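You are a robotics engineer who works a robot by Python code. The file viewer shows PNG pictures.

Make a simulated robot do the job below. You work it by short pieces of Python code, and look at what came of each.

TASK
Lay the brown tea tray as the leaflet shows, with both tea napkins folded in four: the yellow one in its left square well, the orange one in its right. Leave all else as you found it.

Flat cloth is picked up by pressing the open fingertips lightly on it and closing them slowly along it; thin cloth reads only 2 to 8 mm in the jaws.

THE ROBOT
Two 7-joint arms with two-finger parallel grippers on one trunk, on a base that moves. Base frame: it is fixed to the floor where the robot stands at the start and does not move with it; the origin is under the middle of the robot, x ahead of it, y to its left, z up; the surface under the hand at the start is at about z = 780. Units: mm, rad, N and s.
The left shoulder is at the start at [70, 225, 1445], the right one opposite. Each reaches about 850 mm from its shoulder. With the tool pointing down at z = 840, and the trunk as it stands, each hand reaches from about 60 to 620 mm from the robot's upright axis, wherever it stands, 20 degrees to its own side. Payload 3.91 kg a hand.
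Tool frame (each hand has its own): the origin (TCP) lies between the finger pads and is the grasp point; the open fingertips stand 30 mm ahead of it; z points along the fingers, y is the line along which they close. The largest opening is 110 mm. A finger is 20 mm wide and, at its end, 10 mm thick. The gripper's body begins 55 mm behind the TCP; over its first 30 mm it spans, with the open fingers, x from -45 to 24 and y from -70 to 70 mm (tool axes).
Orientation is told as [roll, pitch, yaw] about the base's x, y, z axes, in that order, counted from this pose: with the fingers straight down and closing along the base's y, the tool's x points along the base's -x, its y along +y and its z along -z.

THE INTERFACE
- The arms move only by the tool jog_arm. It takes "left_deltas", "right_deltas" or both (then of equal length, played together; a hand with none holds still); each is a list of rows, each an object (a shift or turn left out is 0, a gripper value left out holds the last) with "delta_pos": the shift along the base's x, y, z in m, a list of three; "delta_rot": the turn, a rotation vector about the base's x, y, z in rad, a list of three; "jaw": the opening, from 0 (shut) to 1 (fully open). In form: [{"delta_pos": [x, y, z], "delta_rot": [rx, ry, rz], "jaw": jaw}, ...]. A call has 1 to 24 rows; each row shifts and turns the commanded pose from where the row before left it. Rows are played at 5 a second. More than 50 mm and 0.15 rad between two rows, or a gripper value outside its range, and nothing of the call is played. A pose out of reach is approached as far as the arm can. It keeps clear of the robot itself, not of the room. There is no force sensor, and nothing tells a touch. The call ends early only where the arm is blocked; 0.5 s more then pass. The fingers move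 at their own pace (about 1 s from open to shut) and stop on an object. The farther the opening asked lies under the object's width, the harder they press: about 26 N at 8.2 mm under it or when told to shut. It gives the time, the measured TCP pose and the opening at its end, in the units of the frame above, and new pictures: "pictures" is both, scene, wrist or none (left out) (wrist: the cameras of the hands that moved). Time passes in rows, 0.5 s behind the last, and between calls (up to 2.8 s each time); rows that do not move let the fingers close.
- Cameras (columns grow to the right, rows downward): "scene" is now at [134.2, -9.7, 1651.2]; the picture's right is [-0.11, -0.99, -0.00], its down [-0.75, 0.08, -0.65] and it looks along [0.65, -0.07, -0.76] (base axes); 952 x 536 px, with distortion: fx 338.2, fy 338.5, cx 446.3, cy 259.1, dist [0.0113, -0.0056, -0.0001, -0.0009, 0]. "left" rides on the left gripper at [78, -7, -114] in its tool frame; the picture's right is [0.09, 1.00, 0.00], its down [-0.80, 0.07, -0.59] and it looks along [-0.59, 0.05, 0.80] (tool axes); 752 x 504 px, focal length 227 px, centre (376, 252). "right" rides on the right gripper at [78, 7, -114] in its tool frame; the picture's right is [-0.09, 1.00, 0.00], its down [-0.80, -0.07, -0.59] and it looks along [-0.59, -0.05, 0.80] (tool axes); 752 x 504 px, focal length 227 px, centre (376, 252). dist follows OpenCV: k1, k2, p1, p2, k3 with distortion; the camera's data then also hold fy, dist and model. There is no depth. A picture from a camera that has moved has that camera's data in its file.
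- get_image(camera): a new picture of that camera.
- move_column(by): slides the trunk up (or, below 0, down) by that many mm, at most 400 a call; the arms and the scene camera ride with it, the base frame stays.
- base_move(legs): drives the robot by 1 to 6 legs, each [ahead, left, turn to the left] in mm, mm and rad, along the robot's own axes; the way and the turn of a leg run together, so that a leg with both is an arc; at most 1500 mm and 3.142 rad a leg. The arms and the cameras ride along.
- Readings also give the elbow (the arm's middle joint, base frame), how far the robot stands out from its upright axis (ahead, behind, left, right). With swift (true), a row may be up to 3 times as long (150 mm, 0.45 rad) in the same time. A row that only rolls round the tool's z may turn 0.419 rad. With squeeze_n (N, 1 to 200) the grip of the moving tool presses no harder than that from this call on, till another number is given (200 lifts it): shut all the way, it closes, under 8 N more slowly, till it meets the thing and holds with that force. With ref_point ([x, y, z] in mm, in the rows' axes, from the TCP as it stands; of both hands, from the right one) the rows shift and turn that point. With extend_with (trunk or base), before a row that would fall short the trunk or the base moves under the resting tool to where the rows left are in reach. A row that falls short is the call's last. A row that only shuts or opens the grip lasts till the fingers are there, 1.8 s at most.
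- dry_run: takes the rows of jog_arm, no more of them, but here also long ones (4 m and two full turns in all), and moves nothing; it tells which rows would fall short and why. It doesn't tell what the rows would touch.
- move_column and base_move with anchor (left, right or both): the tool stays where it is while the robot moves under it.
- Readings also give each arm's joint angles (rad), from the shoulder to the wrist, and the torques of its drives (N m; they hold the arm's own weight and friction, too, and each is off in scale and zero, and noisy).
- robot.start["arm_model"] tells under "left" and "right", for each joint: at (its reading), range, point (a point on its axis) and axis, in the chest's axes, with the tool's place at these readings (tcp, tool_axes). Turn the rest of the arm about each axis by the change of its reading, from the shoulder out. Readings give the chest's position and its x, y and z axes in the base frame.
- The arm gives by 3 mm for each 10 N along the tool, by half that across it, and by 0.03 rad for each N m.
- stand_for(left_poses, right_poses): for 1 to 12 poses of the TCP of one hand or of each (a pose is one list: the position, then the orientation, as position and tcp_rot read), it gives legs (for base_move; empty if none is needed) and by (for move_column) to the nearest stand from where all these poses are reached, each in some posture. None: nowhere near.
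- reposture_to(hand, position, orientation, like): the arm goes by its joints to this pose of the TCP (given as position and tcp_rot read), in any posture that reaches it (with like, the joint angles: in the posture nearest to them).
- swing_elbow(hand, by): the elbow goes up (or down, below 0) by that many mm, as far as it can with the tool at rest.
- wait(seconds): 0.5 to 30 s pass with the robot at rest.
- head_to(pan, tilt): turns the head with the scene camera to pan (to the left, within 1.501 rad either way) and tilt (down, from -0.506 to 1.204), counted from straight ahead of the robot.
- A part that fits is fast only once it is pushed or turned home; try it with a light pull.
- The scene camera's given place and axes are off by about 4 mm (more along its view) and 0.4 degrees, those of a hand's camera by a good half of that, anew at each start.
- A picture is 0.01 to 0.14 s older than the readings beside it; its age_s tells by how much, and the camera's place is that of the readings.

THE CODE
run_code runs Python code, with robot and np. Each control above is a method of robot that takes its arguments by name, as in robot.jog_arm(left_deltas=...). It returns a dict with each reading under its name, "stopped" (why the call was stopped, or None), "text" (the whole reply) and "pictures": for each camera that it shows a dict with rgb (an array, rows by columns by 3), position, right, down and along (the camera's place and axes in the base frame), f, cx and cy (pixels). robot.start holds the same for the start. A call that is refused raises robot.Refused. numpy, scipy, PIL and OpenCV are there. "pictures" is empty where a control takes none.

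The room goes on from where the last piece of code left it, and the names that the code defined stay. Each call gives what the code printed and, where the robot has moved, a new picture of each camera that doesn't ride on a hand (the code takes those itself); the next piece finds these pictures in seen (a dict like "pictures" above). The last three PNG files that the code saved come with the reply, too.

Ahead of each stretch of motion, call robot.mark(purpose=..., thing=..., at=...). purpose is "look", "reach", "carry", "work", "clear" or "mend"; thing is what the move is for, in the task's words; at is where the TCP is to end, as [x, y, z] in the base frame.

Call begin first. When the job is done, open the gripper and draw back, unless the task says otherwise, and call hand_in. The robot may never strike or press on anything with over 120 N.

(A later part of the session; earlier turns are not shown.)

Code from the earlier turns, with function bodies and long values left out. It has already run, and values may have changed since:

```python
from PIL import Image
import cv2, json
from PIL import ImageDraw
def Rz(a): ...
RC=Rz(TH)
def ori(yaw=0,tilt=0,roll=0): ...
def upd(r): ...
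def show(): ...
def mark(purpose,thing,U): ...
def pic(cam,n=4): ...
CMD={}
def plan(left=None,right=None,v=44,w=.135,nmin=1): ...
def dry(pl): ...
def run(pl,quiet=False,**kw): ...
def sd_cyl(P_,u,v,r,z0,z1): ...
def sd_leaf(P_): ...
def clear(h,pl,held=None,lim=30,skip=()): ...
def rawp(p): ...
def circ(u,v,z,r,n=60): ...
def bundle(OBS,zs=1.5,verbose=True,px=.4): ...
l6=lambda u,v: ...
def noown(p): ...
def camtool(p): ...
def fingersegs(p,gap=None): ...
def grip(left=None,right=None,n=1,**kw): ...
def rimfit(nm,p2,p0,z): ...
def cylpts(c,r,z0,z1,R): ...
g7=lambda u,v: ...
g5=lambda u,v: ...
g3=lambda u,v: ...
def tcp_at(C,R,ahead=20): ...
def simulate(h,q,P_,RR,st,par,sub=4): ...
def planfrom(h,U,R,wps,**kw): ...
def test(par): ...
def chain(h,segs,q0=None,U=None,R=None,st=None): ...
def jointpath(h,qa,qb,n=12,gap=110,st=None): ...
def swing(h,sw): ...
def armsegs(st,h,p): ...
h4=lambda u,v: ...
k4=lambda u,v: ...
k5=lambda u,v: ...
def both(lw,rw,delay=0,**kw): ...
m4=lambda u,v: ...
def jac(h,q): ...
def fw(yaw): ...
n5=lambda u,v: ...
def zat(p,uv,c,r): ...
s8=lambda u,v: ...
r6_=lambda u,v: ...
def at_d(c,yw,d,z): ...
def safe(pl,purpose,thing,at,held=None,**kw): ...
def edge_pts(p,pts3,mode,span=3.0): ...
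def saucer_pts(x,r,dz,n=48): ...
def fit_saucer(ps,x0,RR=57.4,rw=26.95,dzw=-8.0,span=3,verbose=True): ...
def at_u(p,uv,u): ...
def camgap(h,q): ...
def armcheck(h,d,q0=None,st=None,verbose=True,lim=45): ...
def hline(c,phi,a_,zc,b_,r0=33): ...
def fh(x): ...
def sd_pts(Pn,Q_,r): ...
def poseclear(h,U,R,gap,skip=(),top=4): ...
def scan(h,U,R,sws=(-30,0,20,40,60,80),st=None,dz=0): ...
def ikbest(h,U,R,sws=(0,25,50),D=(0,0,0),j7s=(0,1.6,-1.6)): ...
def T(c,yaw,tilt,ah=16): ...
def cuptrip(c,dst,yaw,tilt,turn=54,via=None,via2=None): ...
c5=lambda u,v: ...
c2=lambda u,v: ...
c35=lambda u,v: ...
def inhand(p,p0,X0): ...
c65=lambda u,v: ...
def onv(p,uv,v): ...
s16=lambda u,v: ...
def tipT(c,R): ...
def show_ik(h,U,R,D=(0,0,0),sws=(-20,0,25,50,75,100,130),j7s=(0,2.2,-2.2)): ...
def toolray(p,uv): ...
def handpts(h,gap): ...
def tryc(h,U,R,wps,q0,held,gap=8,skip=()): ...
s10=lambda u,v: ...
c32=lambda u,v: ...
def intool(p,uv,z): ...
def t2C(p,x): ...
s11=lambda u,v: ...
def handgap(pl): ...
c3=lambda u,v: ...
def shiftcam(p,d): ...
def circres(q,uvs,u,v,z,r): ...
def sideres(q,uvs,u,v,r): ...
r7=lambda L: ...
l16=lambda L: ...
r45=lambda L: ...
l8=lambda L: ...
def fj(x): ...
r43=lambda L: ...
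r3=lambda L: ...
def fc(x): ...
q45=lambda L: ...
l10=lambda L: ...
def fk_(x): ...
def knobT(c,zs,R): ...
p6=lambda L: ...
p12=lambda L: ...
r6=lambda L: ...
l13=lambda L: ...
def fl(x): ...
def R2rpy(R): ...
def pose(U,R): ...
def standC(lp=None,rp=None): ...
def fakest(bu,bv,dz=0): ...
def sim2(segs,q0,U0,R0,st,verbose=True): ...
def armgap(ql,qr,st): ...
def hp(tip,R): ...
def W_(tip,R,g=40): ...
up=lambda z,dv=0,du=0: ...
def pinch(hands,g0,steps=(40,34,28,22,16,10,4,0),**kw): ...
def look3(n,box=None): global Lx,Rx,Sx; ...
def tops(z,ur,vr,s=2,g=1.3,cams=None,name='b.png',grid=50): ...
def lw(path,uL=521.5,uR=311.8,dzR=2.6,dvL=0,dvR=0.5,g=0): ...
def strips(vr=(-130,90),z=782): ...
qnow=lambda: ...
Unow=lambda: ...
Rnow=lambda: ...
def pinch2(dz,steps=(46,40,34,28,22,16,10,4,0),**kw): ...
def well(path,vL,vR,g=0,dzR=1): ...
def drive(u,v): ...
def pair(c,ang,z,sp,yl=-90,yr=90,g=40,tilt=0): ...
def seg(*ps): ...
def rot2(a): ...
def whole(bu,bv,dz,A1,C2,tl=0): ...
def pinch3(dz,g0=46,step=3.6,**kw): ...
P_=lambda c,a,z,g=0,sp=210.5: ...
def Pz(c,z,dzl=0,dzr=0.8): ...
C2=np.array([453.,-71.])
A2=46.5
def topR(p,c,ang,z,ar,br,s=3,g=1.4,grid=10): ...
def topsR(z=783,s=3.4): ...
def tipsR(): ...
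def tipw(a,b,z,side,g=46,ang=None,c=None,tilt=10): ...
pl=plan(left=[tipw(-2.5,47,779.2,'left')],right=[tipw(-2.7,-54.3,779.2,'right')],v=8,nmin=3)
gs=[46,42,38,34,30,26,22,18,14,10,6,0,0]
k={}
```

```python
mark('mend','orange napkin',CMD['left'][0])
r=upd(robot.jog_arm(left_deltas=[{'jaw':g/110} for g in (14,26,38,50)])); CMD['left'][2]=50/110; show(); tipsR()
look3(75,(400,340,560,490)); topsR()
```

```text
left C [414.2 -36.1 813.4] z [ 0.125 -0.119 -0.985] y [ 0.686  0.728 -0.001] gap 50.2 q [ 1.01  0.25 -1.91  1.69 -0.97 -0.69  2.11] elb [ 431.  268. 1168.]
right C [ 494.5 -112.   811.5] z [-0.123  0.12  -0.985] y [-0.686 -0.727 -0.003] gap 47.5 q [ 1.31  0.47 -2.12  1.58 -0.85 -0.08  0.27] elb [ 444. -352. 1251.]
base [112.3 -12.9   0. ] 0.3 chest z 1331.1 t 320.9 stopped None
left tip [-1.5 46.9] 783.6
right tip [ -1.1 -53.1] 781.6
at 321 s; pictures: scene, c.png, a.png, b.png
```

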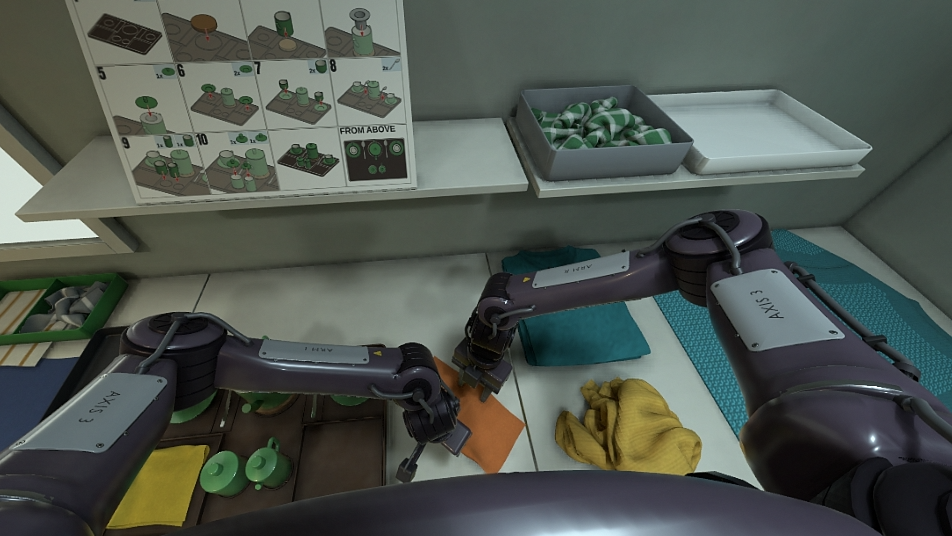

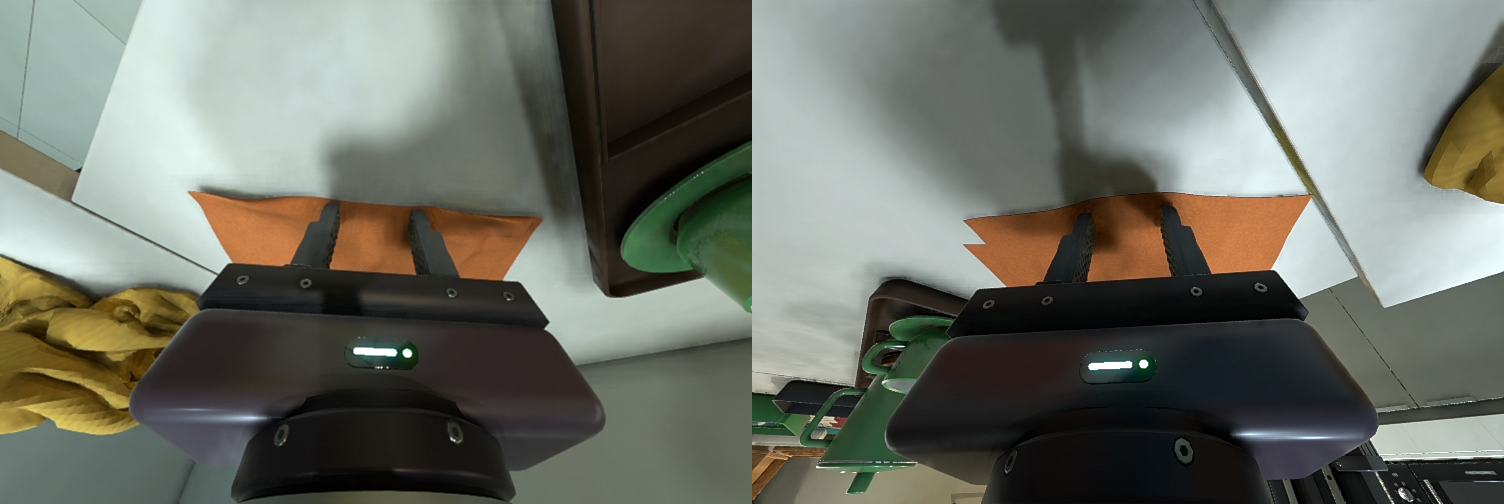

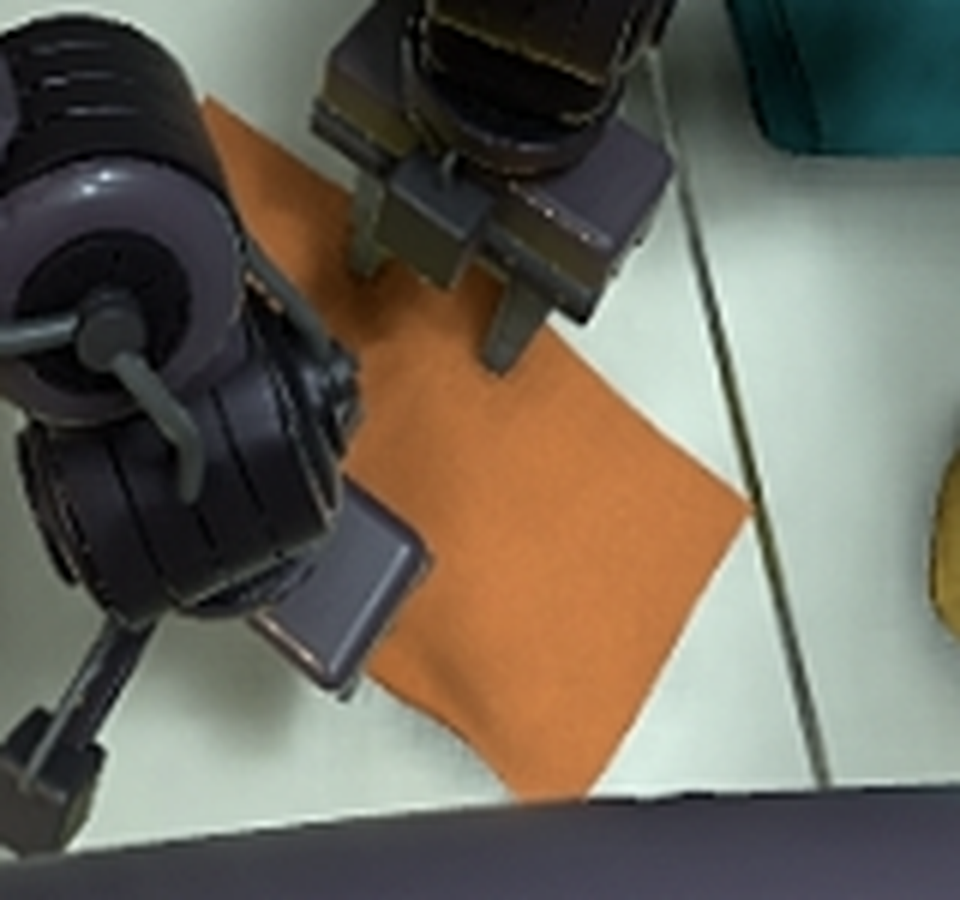

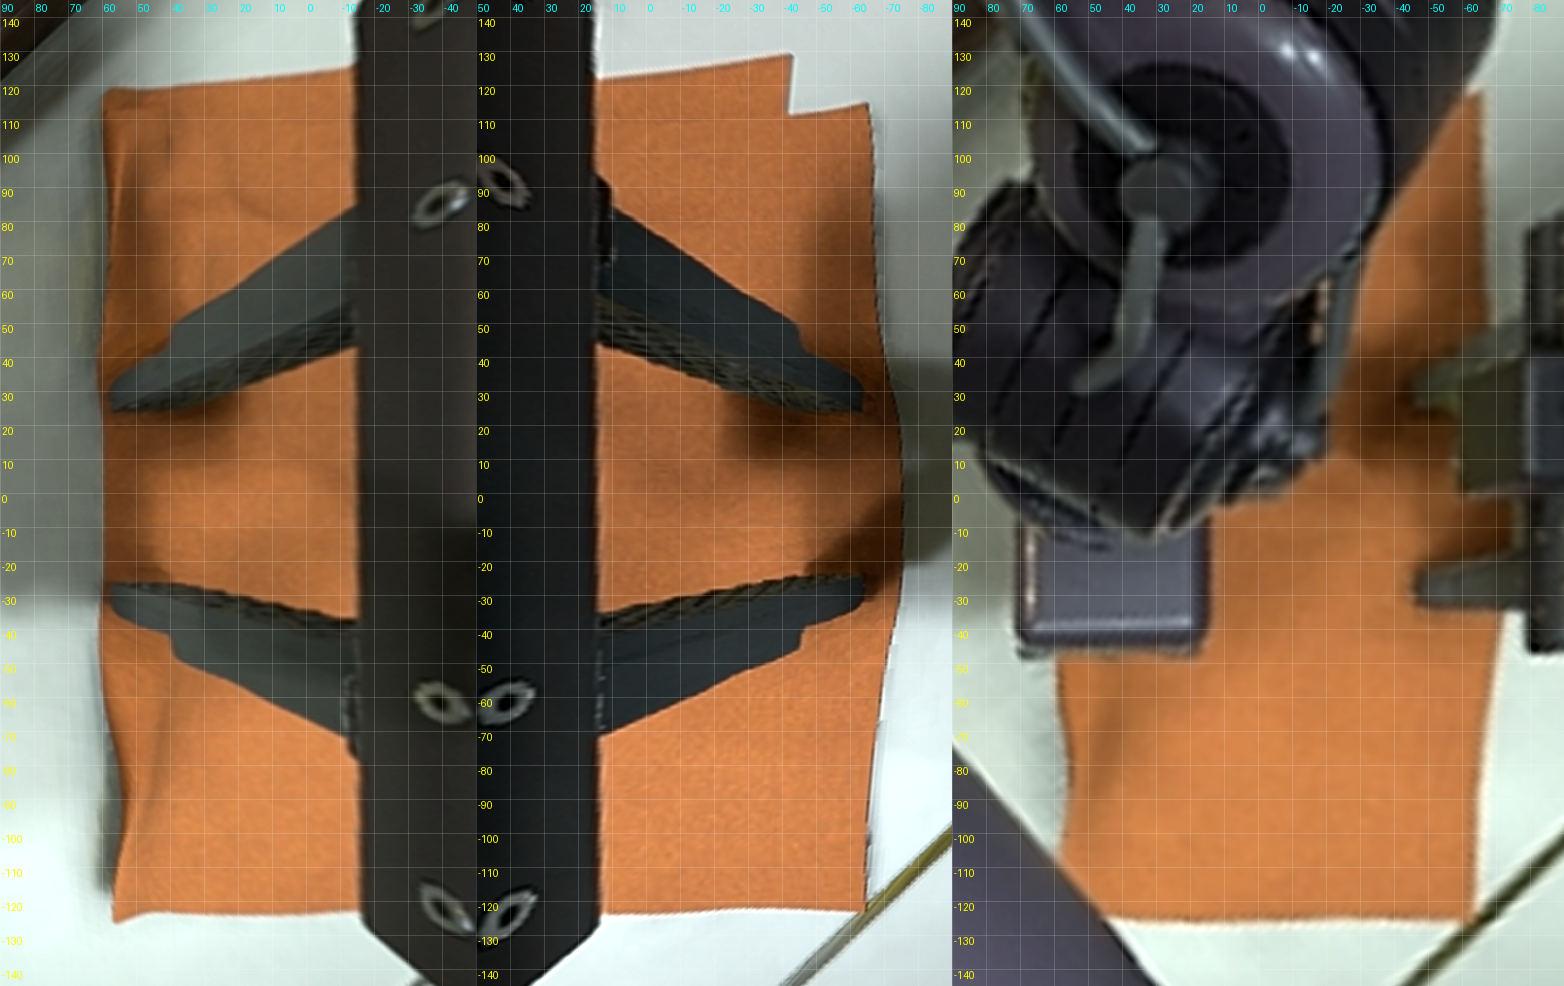

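```python
def shiftw(h,da,db,dz,dyaw=0,g=None,about=9.5):
    U,R,j=CMD[h]; tip=U+RC.T@R@np.array([about,0,30.3]); R2=RC@Rz(np.radians(dyaw))@RC.T@R
    d=rot2(A2)@np.array([da,db]); return (tip+[d[0],d[1],dz]-RC.T@R2@np.array([about,0,30.3]),R2,j*110 if g is None else g)
pl=both([shiftw('left',2,2,19)],[shiftw('right',9.5,9.5,0.5,4.5)],delay=3,v=6,w=.03,nmin=4)
print(len(pl['left']['rows']),handgap(pl)); r=dry(pl)
mark('mend','orange napkin',pl['right']['P'][-1]); run(pl); tipsR()
look3(76,(400,340,560,490)); topsR()
```

```text
7 [42, 43, 44, 46, 45, 42, 38, 36]
7 rows; every row is in reach
err {'left': (array([1.7, 2.2, 0.4]), array([0.02, 0.1 , 0.22])), 'right': (array([0.5, 0.5, 3.4]), array([-0.07,  0.09, -0.1 ]))}
left C [415.  -31.8 829.4] z [ 0.125 -0.119 -0.985] y [ 0.686  0.728 -0.001] gap 50.4 q [ 1.05  0.26 -1.89  1.74 -1.02 -0.68  2.16] elb [ 433.  276. 1176.]
right C [ 494.3 -100.3  812. ] z [-0.136  0.108 -0.985] y [-0.631 -0.776  0.002] gap 48.1 q [ 1.31  0.42 -2.12  1.56 -0.87 -0.06  0.23] elb [ 452. -337. 1249.]
base [112.3 -13.    0. ] 0.3 chest z 1330.2 t 322.7 stopped None
left tip [ 2.2 49.3] 799.6
right tip [  6.7 -44.9] 782.2
at 323 s; pictures: scene, c.png, a.png, b.png
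```

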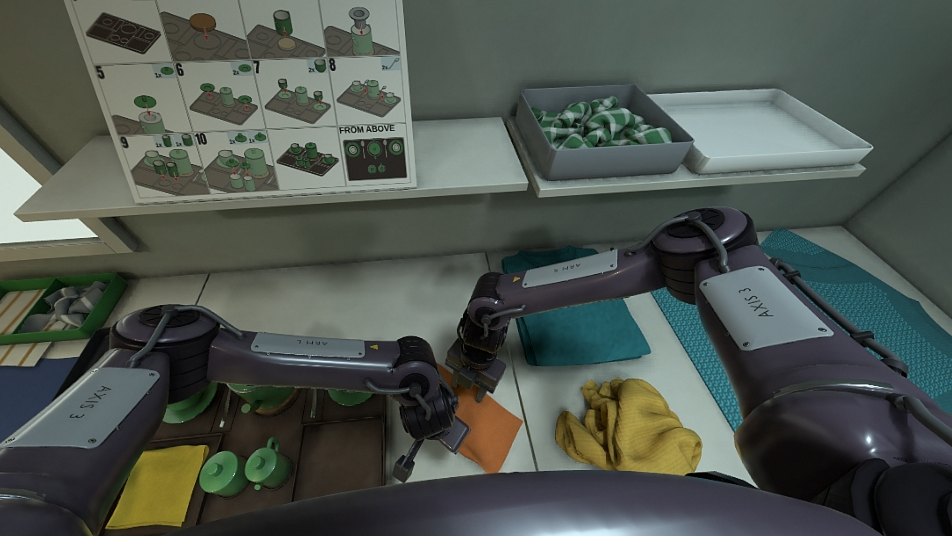

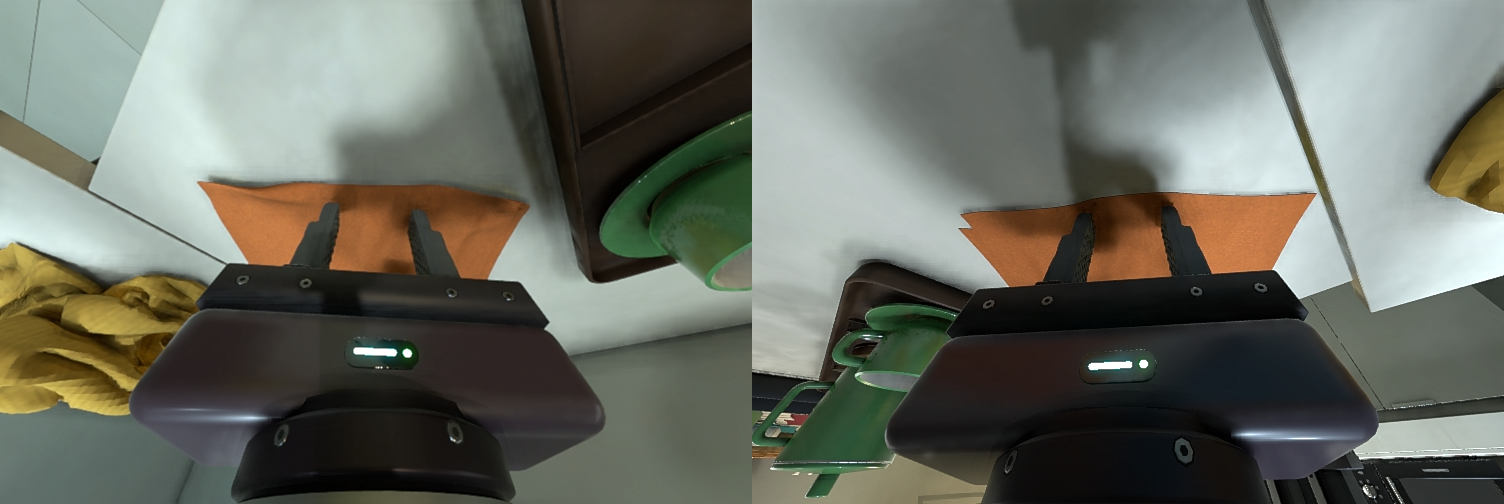

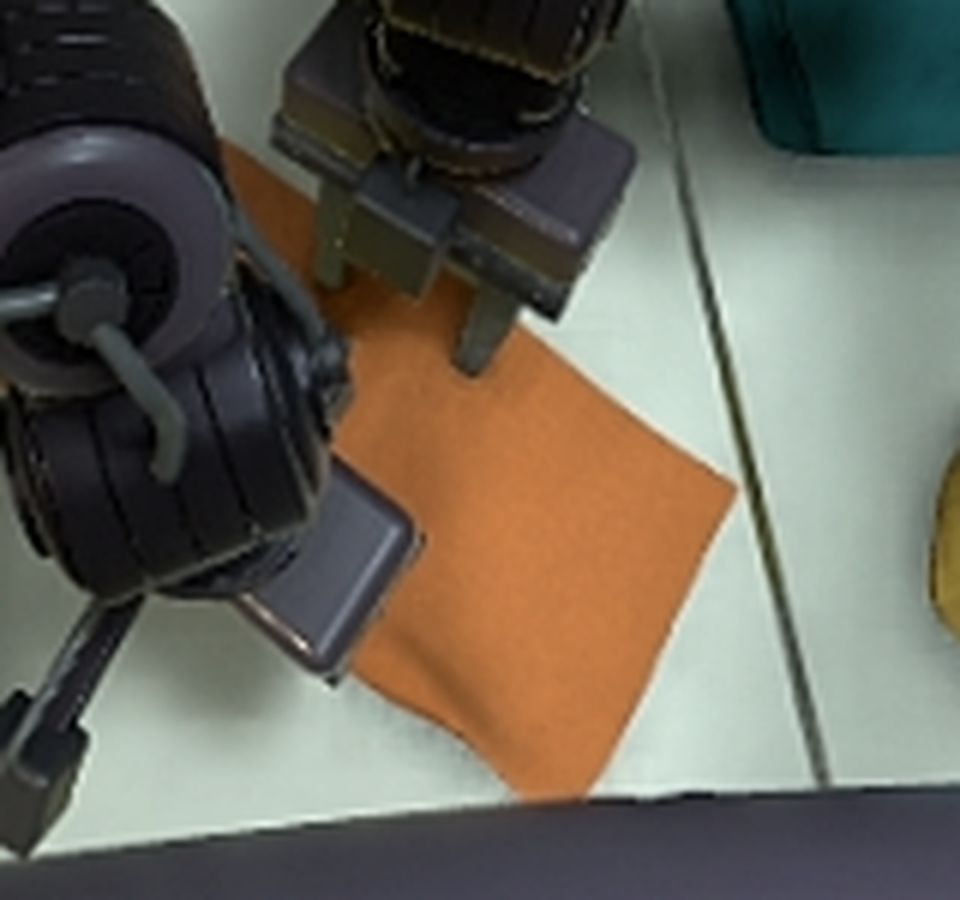

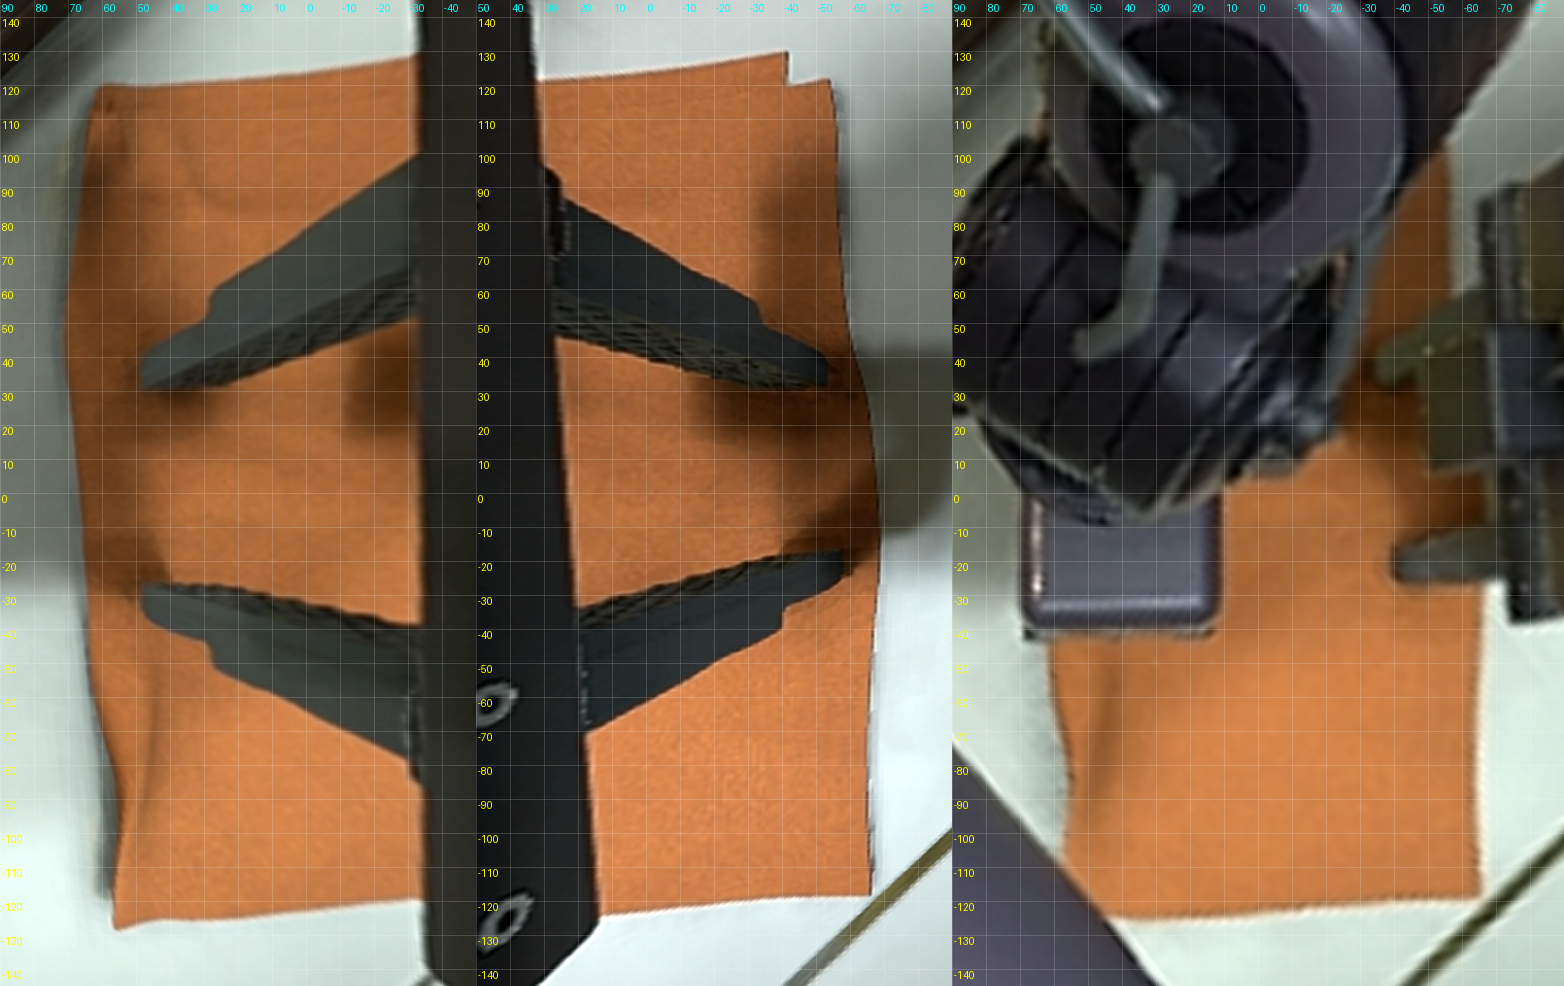

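```python
w1=shiftw('right',5,5.5,0,2.5)
def tipw2(a,b,z,side,dyaw=0,g=46,tilt=12):
    xy=rot2(A2)@np.array([a,b])+C2; return W_([xy[0],xy[1],z],ori((-90 if side=='left' else 90)+A2+dyaw,tilt),g)
w2=(w1[0]+[0,0,11],w1[1],w1[2])
pl=both([tipw2(-1,52.5,797,'left',3)],[w1,w2,tipw2(5,-31,794,'right',3)],v=6,w=.04,nmin=4)
print(len(pl['left']['rows']),handgap(pl)); r=dry(pl)
if 'every row' in r['text']:
    mark('mend','orange napkin',pl['right']['P'][-1]); run(pl); tipsR()
    look3(77,(400,340,560,490)); topsR()
```

```text
8 [36, 37, 36, 37, 37, 36, 34, 32, 31]
8 rows; every row is in reach
err {'left': (array([-0.5, -0.5,  0.4]), array([ 0.13,  0.15, -0.02])), 'right': (array([-0.2,  1.6,  0.5]), array([0.06, 0.07, 0.06]))}
left C [408.9 -32.  829. ] z [ 0.156 -0.133 -0.979] y [ 0.65  0.76 -0.  ] gap 46.3 q [ 1.03  0.29 -1.9   1.78 -0.99 -0.74  2.19] elb [ 428.  282. 1173.]
right C [483.5 -91.2 826.1] z [-0.159  0.136 -0.978] y [-0.649 -0.761 -0.   ] gap 46.2 q [ 1.32  0.45 -2.09  1.61 -0.89 -0.05  0.27] elb [ 449. -346. 1251.]
base [112.3 -12.9   0. ] 0.3 chest z 1329.4 t 324.8 stopped None
left tip [-1.7 52.6] 799.3
right tip [  6.  -29.7] 796.5
at 325 s; pictures: scene, c.png, a.png, b.png
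```

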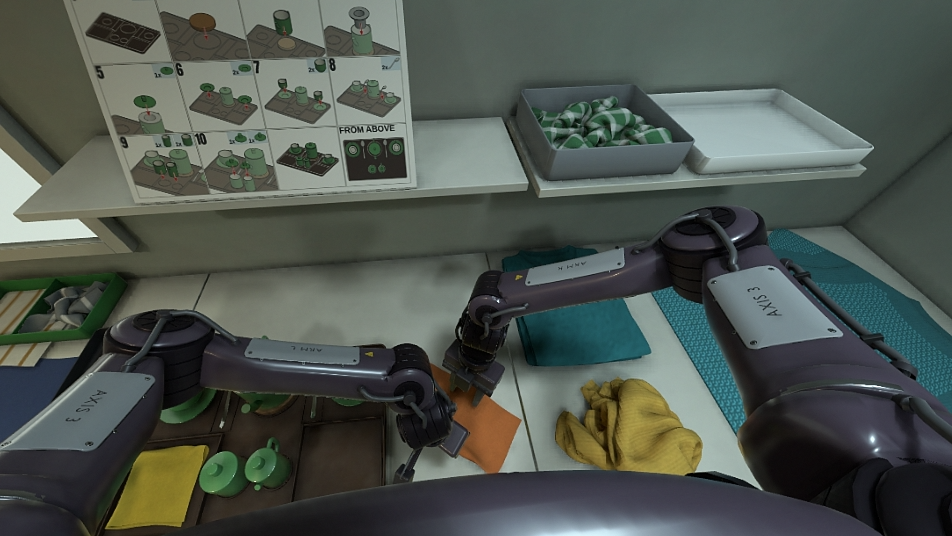

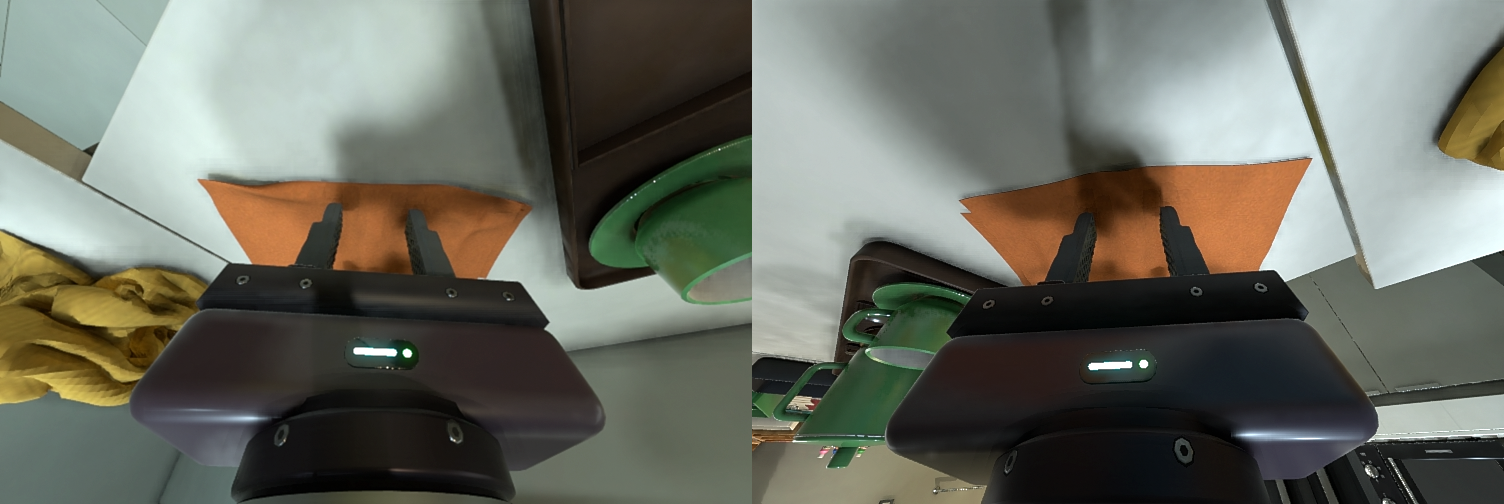

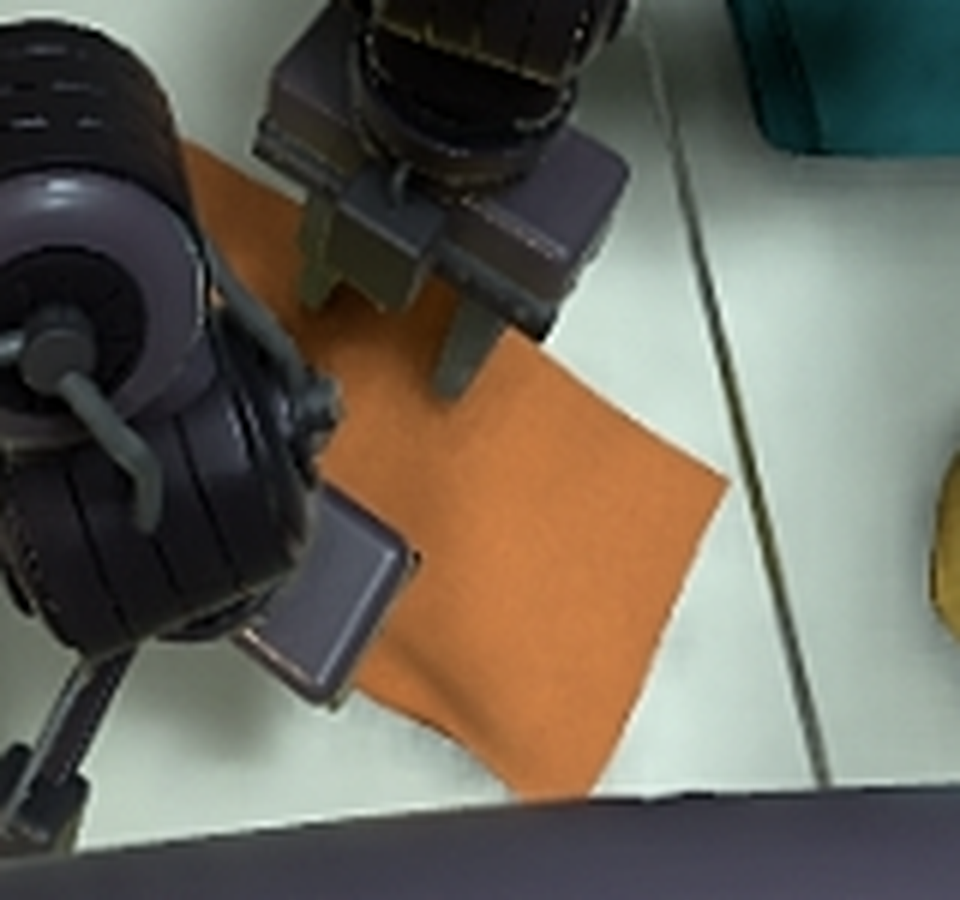

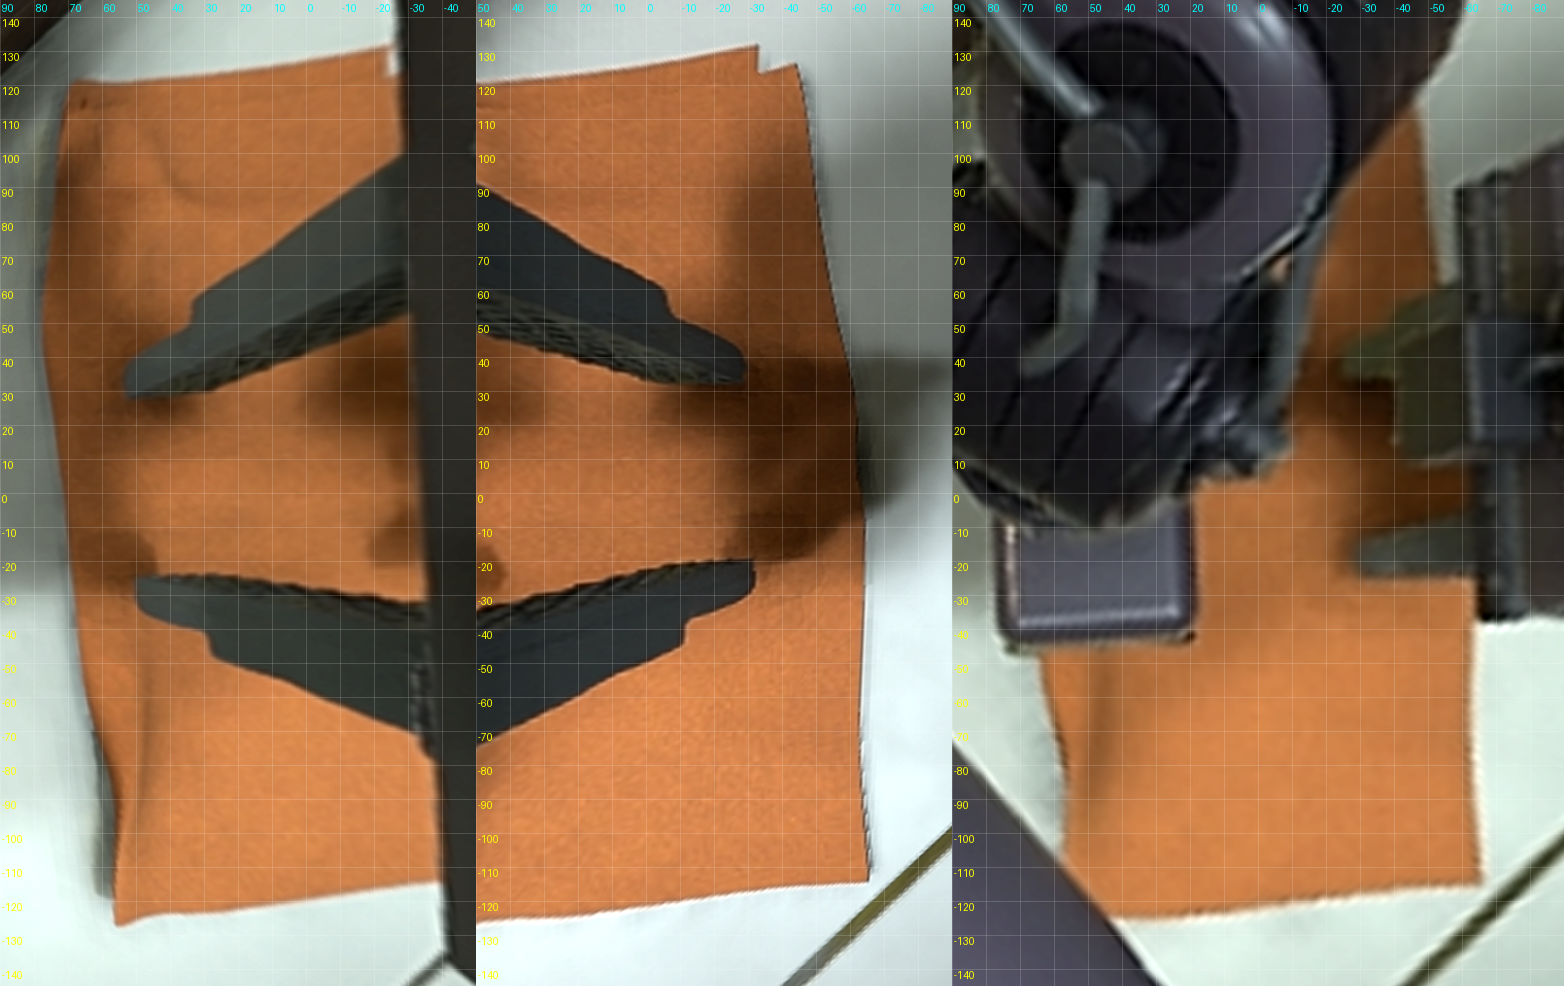

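```python
Rq=pic('right',24)
I=topR(Rq,C2,A2,782,(-140,145),(-80,20),s=4,g=1.0,grid=1000)
a=np.array(I).astype(float); g=np.log(a[...,0]+5)
g1=cv2.GaussianBlur(g,(0,0),sigmaX=3,sigmaY=14); hpf=g1-cv2.GaussianBlur(g1,(0,0),sigmaX=22,sigmaY=1)
im=Image.fromarray(np.clip(128+hpf*3500,0,255).astype(np.uint8)).convert('RGB'); D=ImageDraw.Draw(im)
for b in range(-80,21,10): D.text(((20-b)*4+1,2),str(b),fill=(255,0,0)); D.line([((20-b)*4,0),((20-b)*4,25)],fill=(255,0,0))
J=Image.new('RGB',(800,im.height)); J.paste(topR(Rq,C2,A2,782,(-140,145),(-80,20),s=4,g=1.5),(0,0)); J.paste(im,(400,0)); J.save('b.png')
for t,tv,z in ((10,216,793),(10,216,800),(14,216,798),(16,214,800),(7,216,795)):
    print(t,tv,z,poseclear('left',hp([423,tv,z],ori(-90,t)),ori(-90,t),32,skip=('tray','counter')))
```

```text
10 216 793 [(11.9, 'body', 'cream2'), (22.9, 'finger', 'cream2'), (30.3, 'cam', 'pot'), (36.7, 'cam', 'cream2')]
10 216 800 [(18.0, 'body', 'cream2'), (24.1, 'finger', 'cream2'), (34.9, 'cam', 'pot'), (42.3, 'body', 'pot')]
14 216 798 [(12.4, 'body', 'cream2'), (18.8, 'finger', 'cream2'), (29.7, 'cam', 'pot'), (36.5, 'body', 'pot')]
16 214 800 [(13.0, 'body', 'cream2'), (18.9, 'finger', 'cream2'), (28.9, 'cam', 'pot'), (34.9, 'cam', 'sugar2')]
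7 216 795 [(17.2, 'body', 'cream2'), (26.9, 'finger', 'cream2'), (34.8, 'cam', 'pot'), (40.9, 'cam', 'cream2')]
at 325 s; pictures: b.png
```

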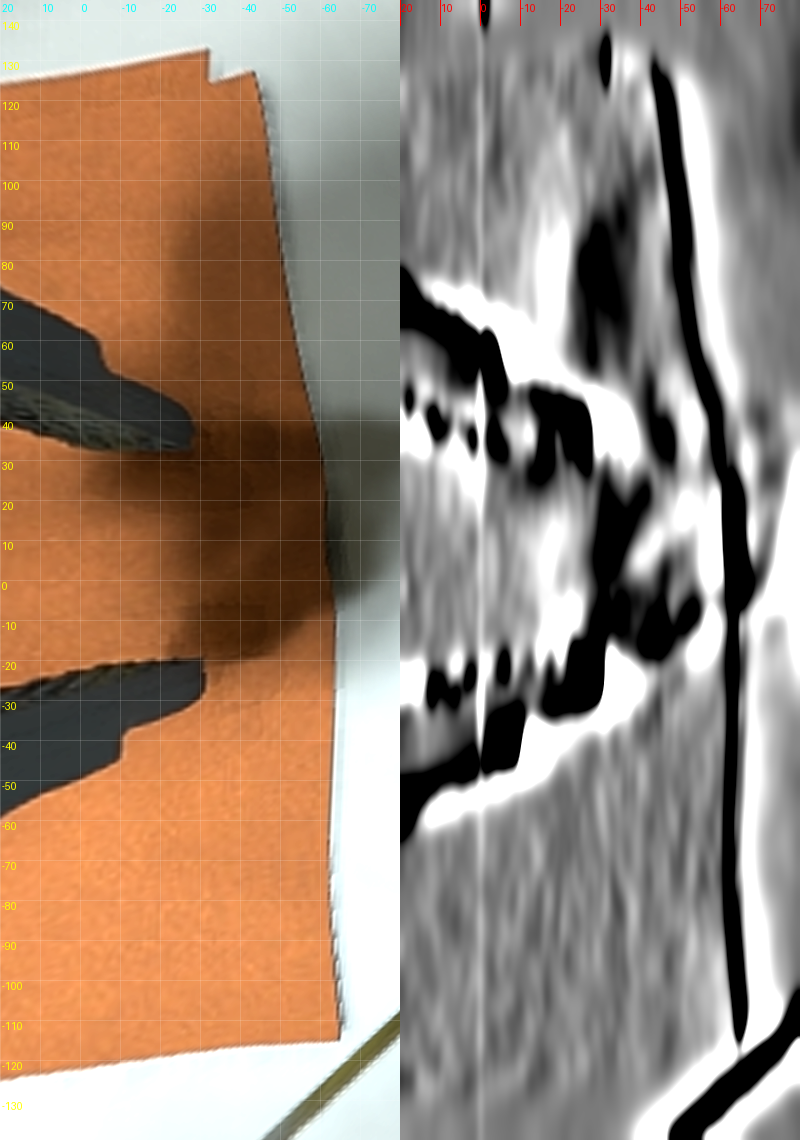

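```python
for bR in (-24,-20,-14,-8,0,10):
    pl=plan(left=[tipw2(-2,55,780,'left',4.5,tilt=14)],right=[tipw2(4.5,bR,780,'right',4.5,tilt=10)],v=8,nmin=3)
    print(bR,handgap(pl)); dry(pl)
```

```text
-24 [31, 31, 29, 28, 27]
4 rows; every row is in reach
-20 [31, 30, 27, 24, 23]
4 rows; every row is in reach
-14 [31, 29, 24, 19, 17]
4 rows; every row is in reach
-8 [31, 29, 24, 19, 14, 11]
5 rows; every row is in reach
0 [31, 30, 26, 20, 14, 9, 6, 4]
7 rows; every row is in reach
10 [31, 29, 25, 19, 12, 7, 4, 5, 4]
8 rows; every row is in reach
at 325 s; pictures: scene
```

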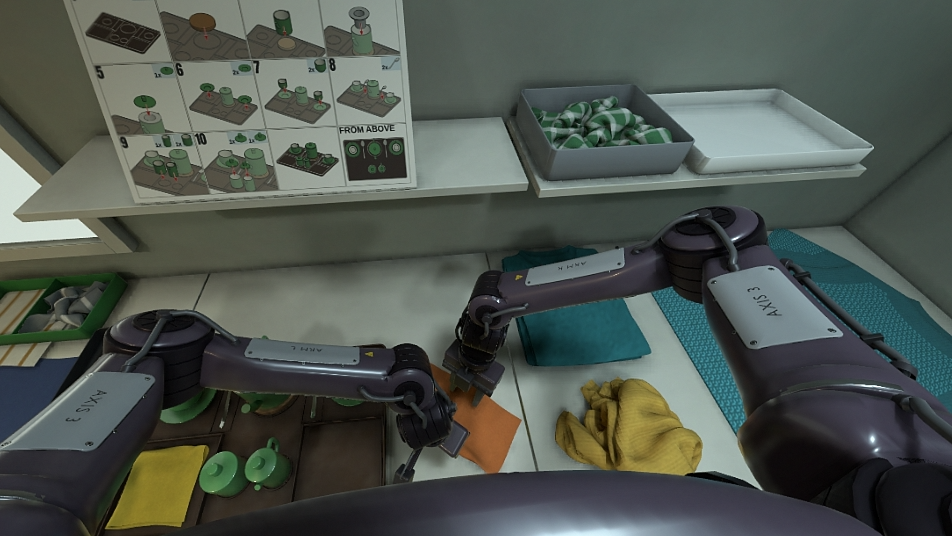

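```python
pl=plan(left=[tipw2(-3,55,778.7,'left',5,tilt=14)],right=[tipw2(3.2,-23.8,777.6,'right',5,tilt=11)],v=8,nmin=3)
print(handgap(pl))
mark('mend','orange napkin',pl['left']['P'][-1]); run(pl); tipsR()
look3(78); topsR()
```

```text
[31, 31, 30, 29, 28]
err {'left': (array([0.6, 1.6, 4. ]), array([-0.27, -0.34, -0.07])), 'right': (array([0.3, 2.9, 4.1]), array([ 0.1 , -0.15, -0.19]))}
left C [405.9 -29.1 814.4] z [ 0.195 -0.155 -0.968] y [0.623 0.782 0.   ] gap 46.3 q [ 1.    0.3  -1.95  1.76 -0.85 -0.79  2.14] elb [ 421.  287. 1169.]
right C [477.3 -85.7 813.3] z [-0.146  0.121 -0.982] y [-0.625 -0.781 -0.003] gap 46.3 q [ 1.3   0.41 -2.12  1.58 -0.86 -0.08  0.26] elb [ 451. -334. 1249.]
base [112.3 -12.9   0. ] 0.3 chest z 1331.7 t 325.9 stopped None
left tip [-1.4 55.5] 785.1
right tip [  5.7 -22. ] 783.6
at 326 s; pictures: scene, c.png, b.png
```

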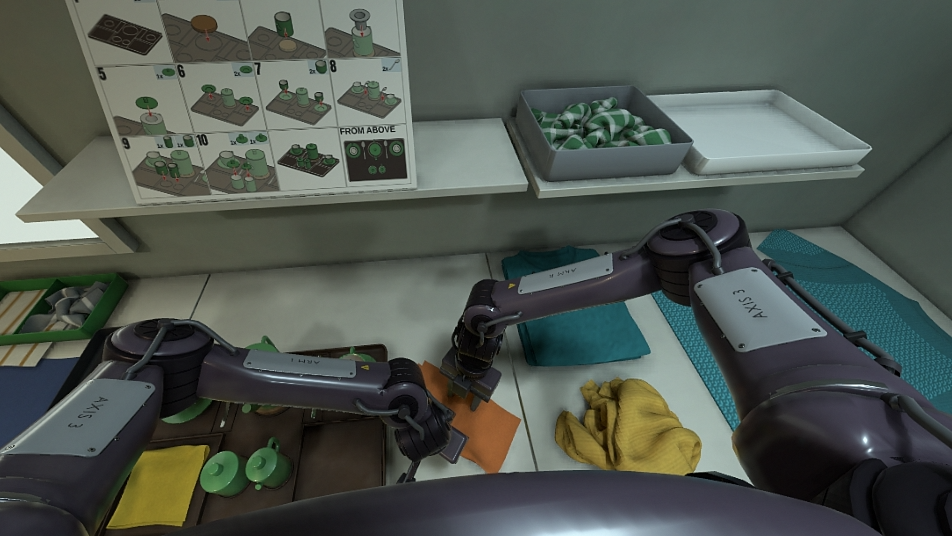

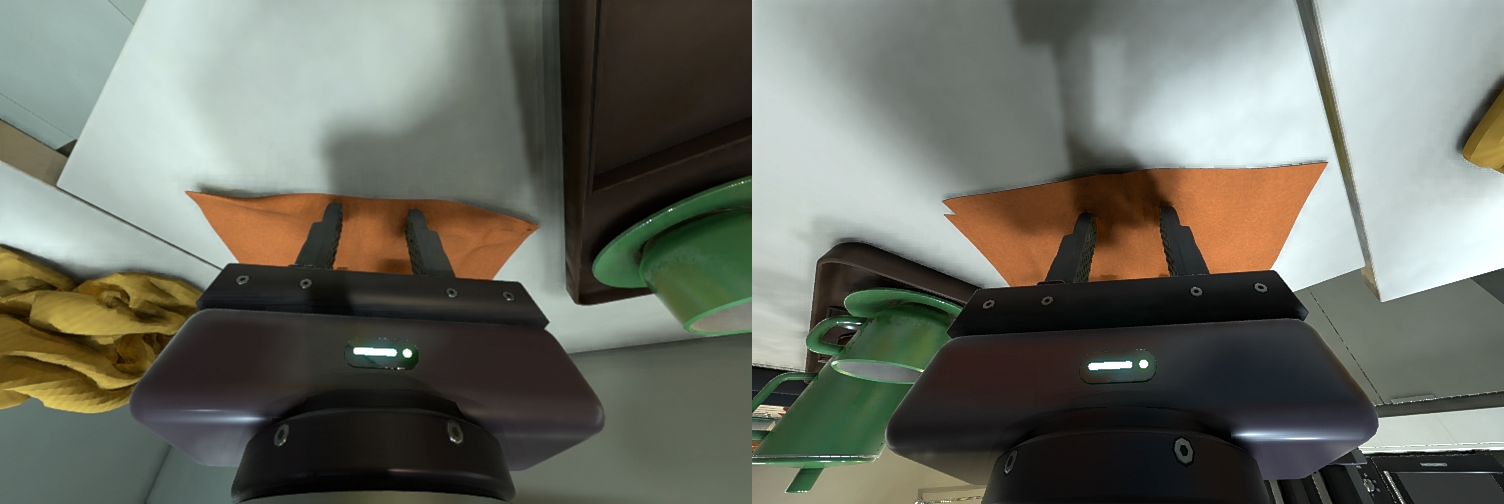

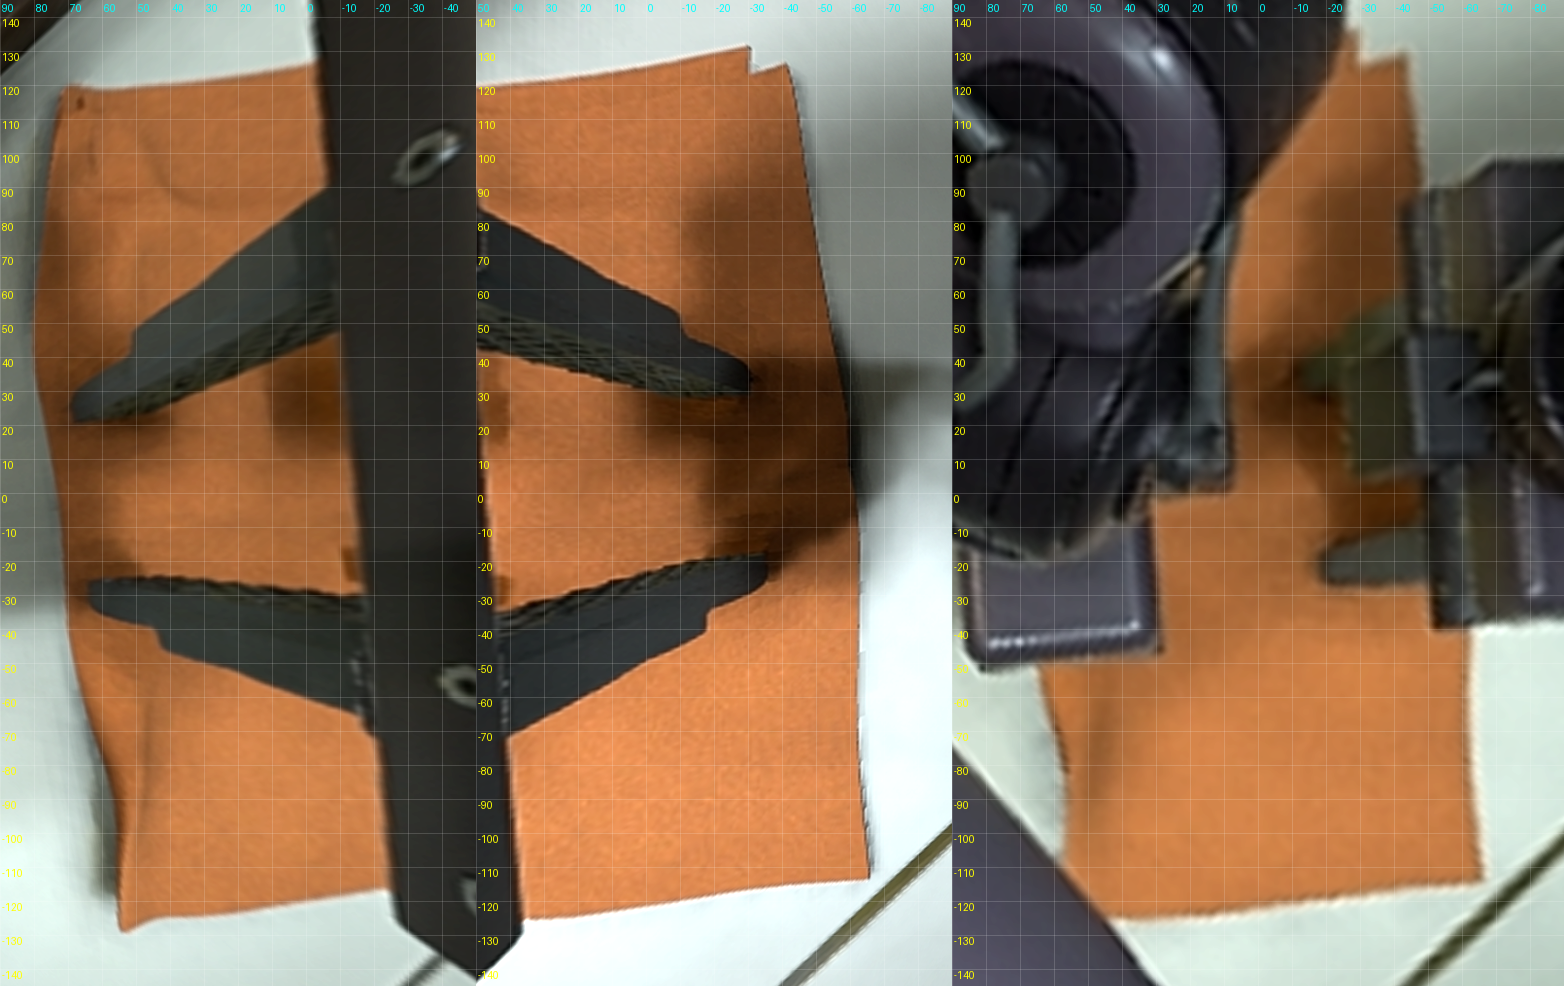

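```python
mark('work','orange napkin',CMD['left'][0])
pinch(['left','right'],46,steps=(39,32,25,18,11,0)); show(); tipsR()
look3(79,(400,340,560,490)); topsR()
```

```text
gaps 2.7 7.8 None
left C [405.6 -29.5 814.6] z [ 0.197 -0.151 -0.969] y [0.622 0.783 0.005] gap 2.7 q [ 1.    0.3  -1.94  1.76 -0.87 -0.8   2.14] elb [ 422.  287. 1166.]
right C [478.2 -85.4 813.5] z [-0.147  0.122 -0.982] y [-0.621 -0.784 -0.004] gap 7.8 q [ 1.3   0.41 -2.12  1.59 -0.86 -0.08  0.26] elb [ 451. -335. 1243.]
base [112.3 -12.9   0. ] 0.3 chest z 1331.3 t 329.1 stopped None
left tip [-1.7 55.4] 785.2
right tip [  6.5 -22.4] 783.8
at 329 s; pictures: scene, c.png, a.png, b.png
```

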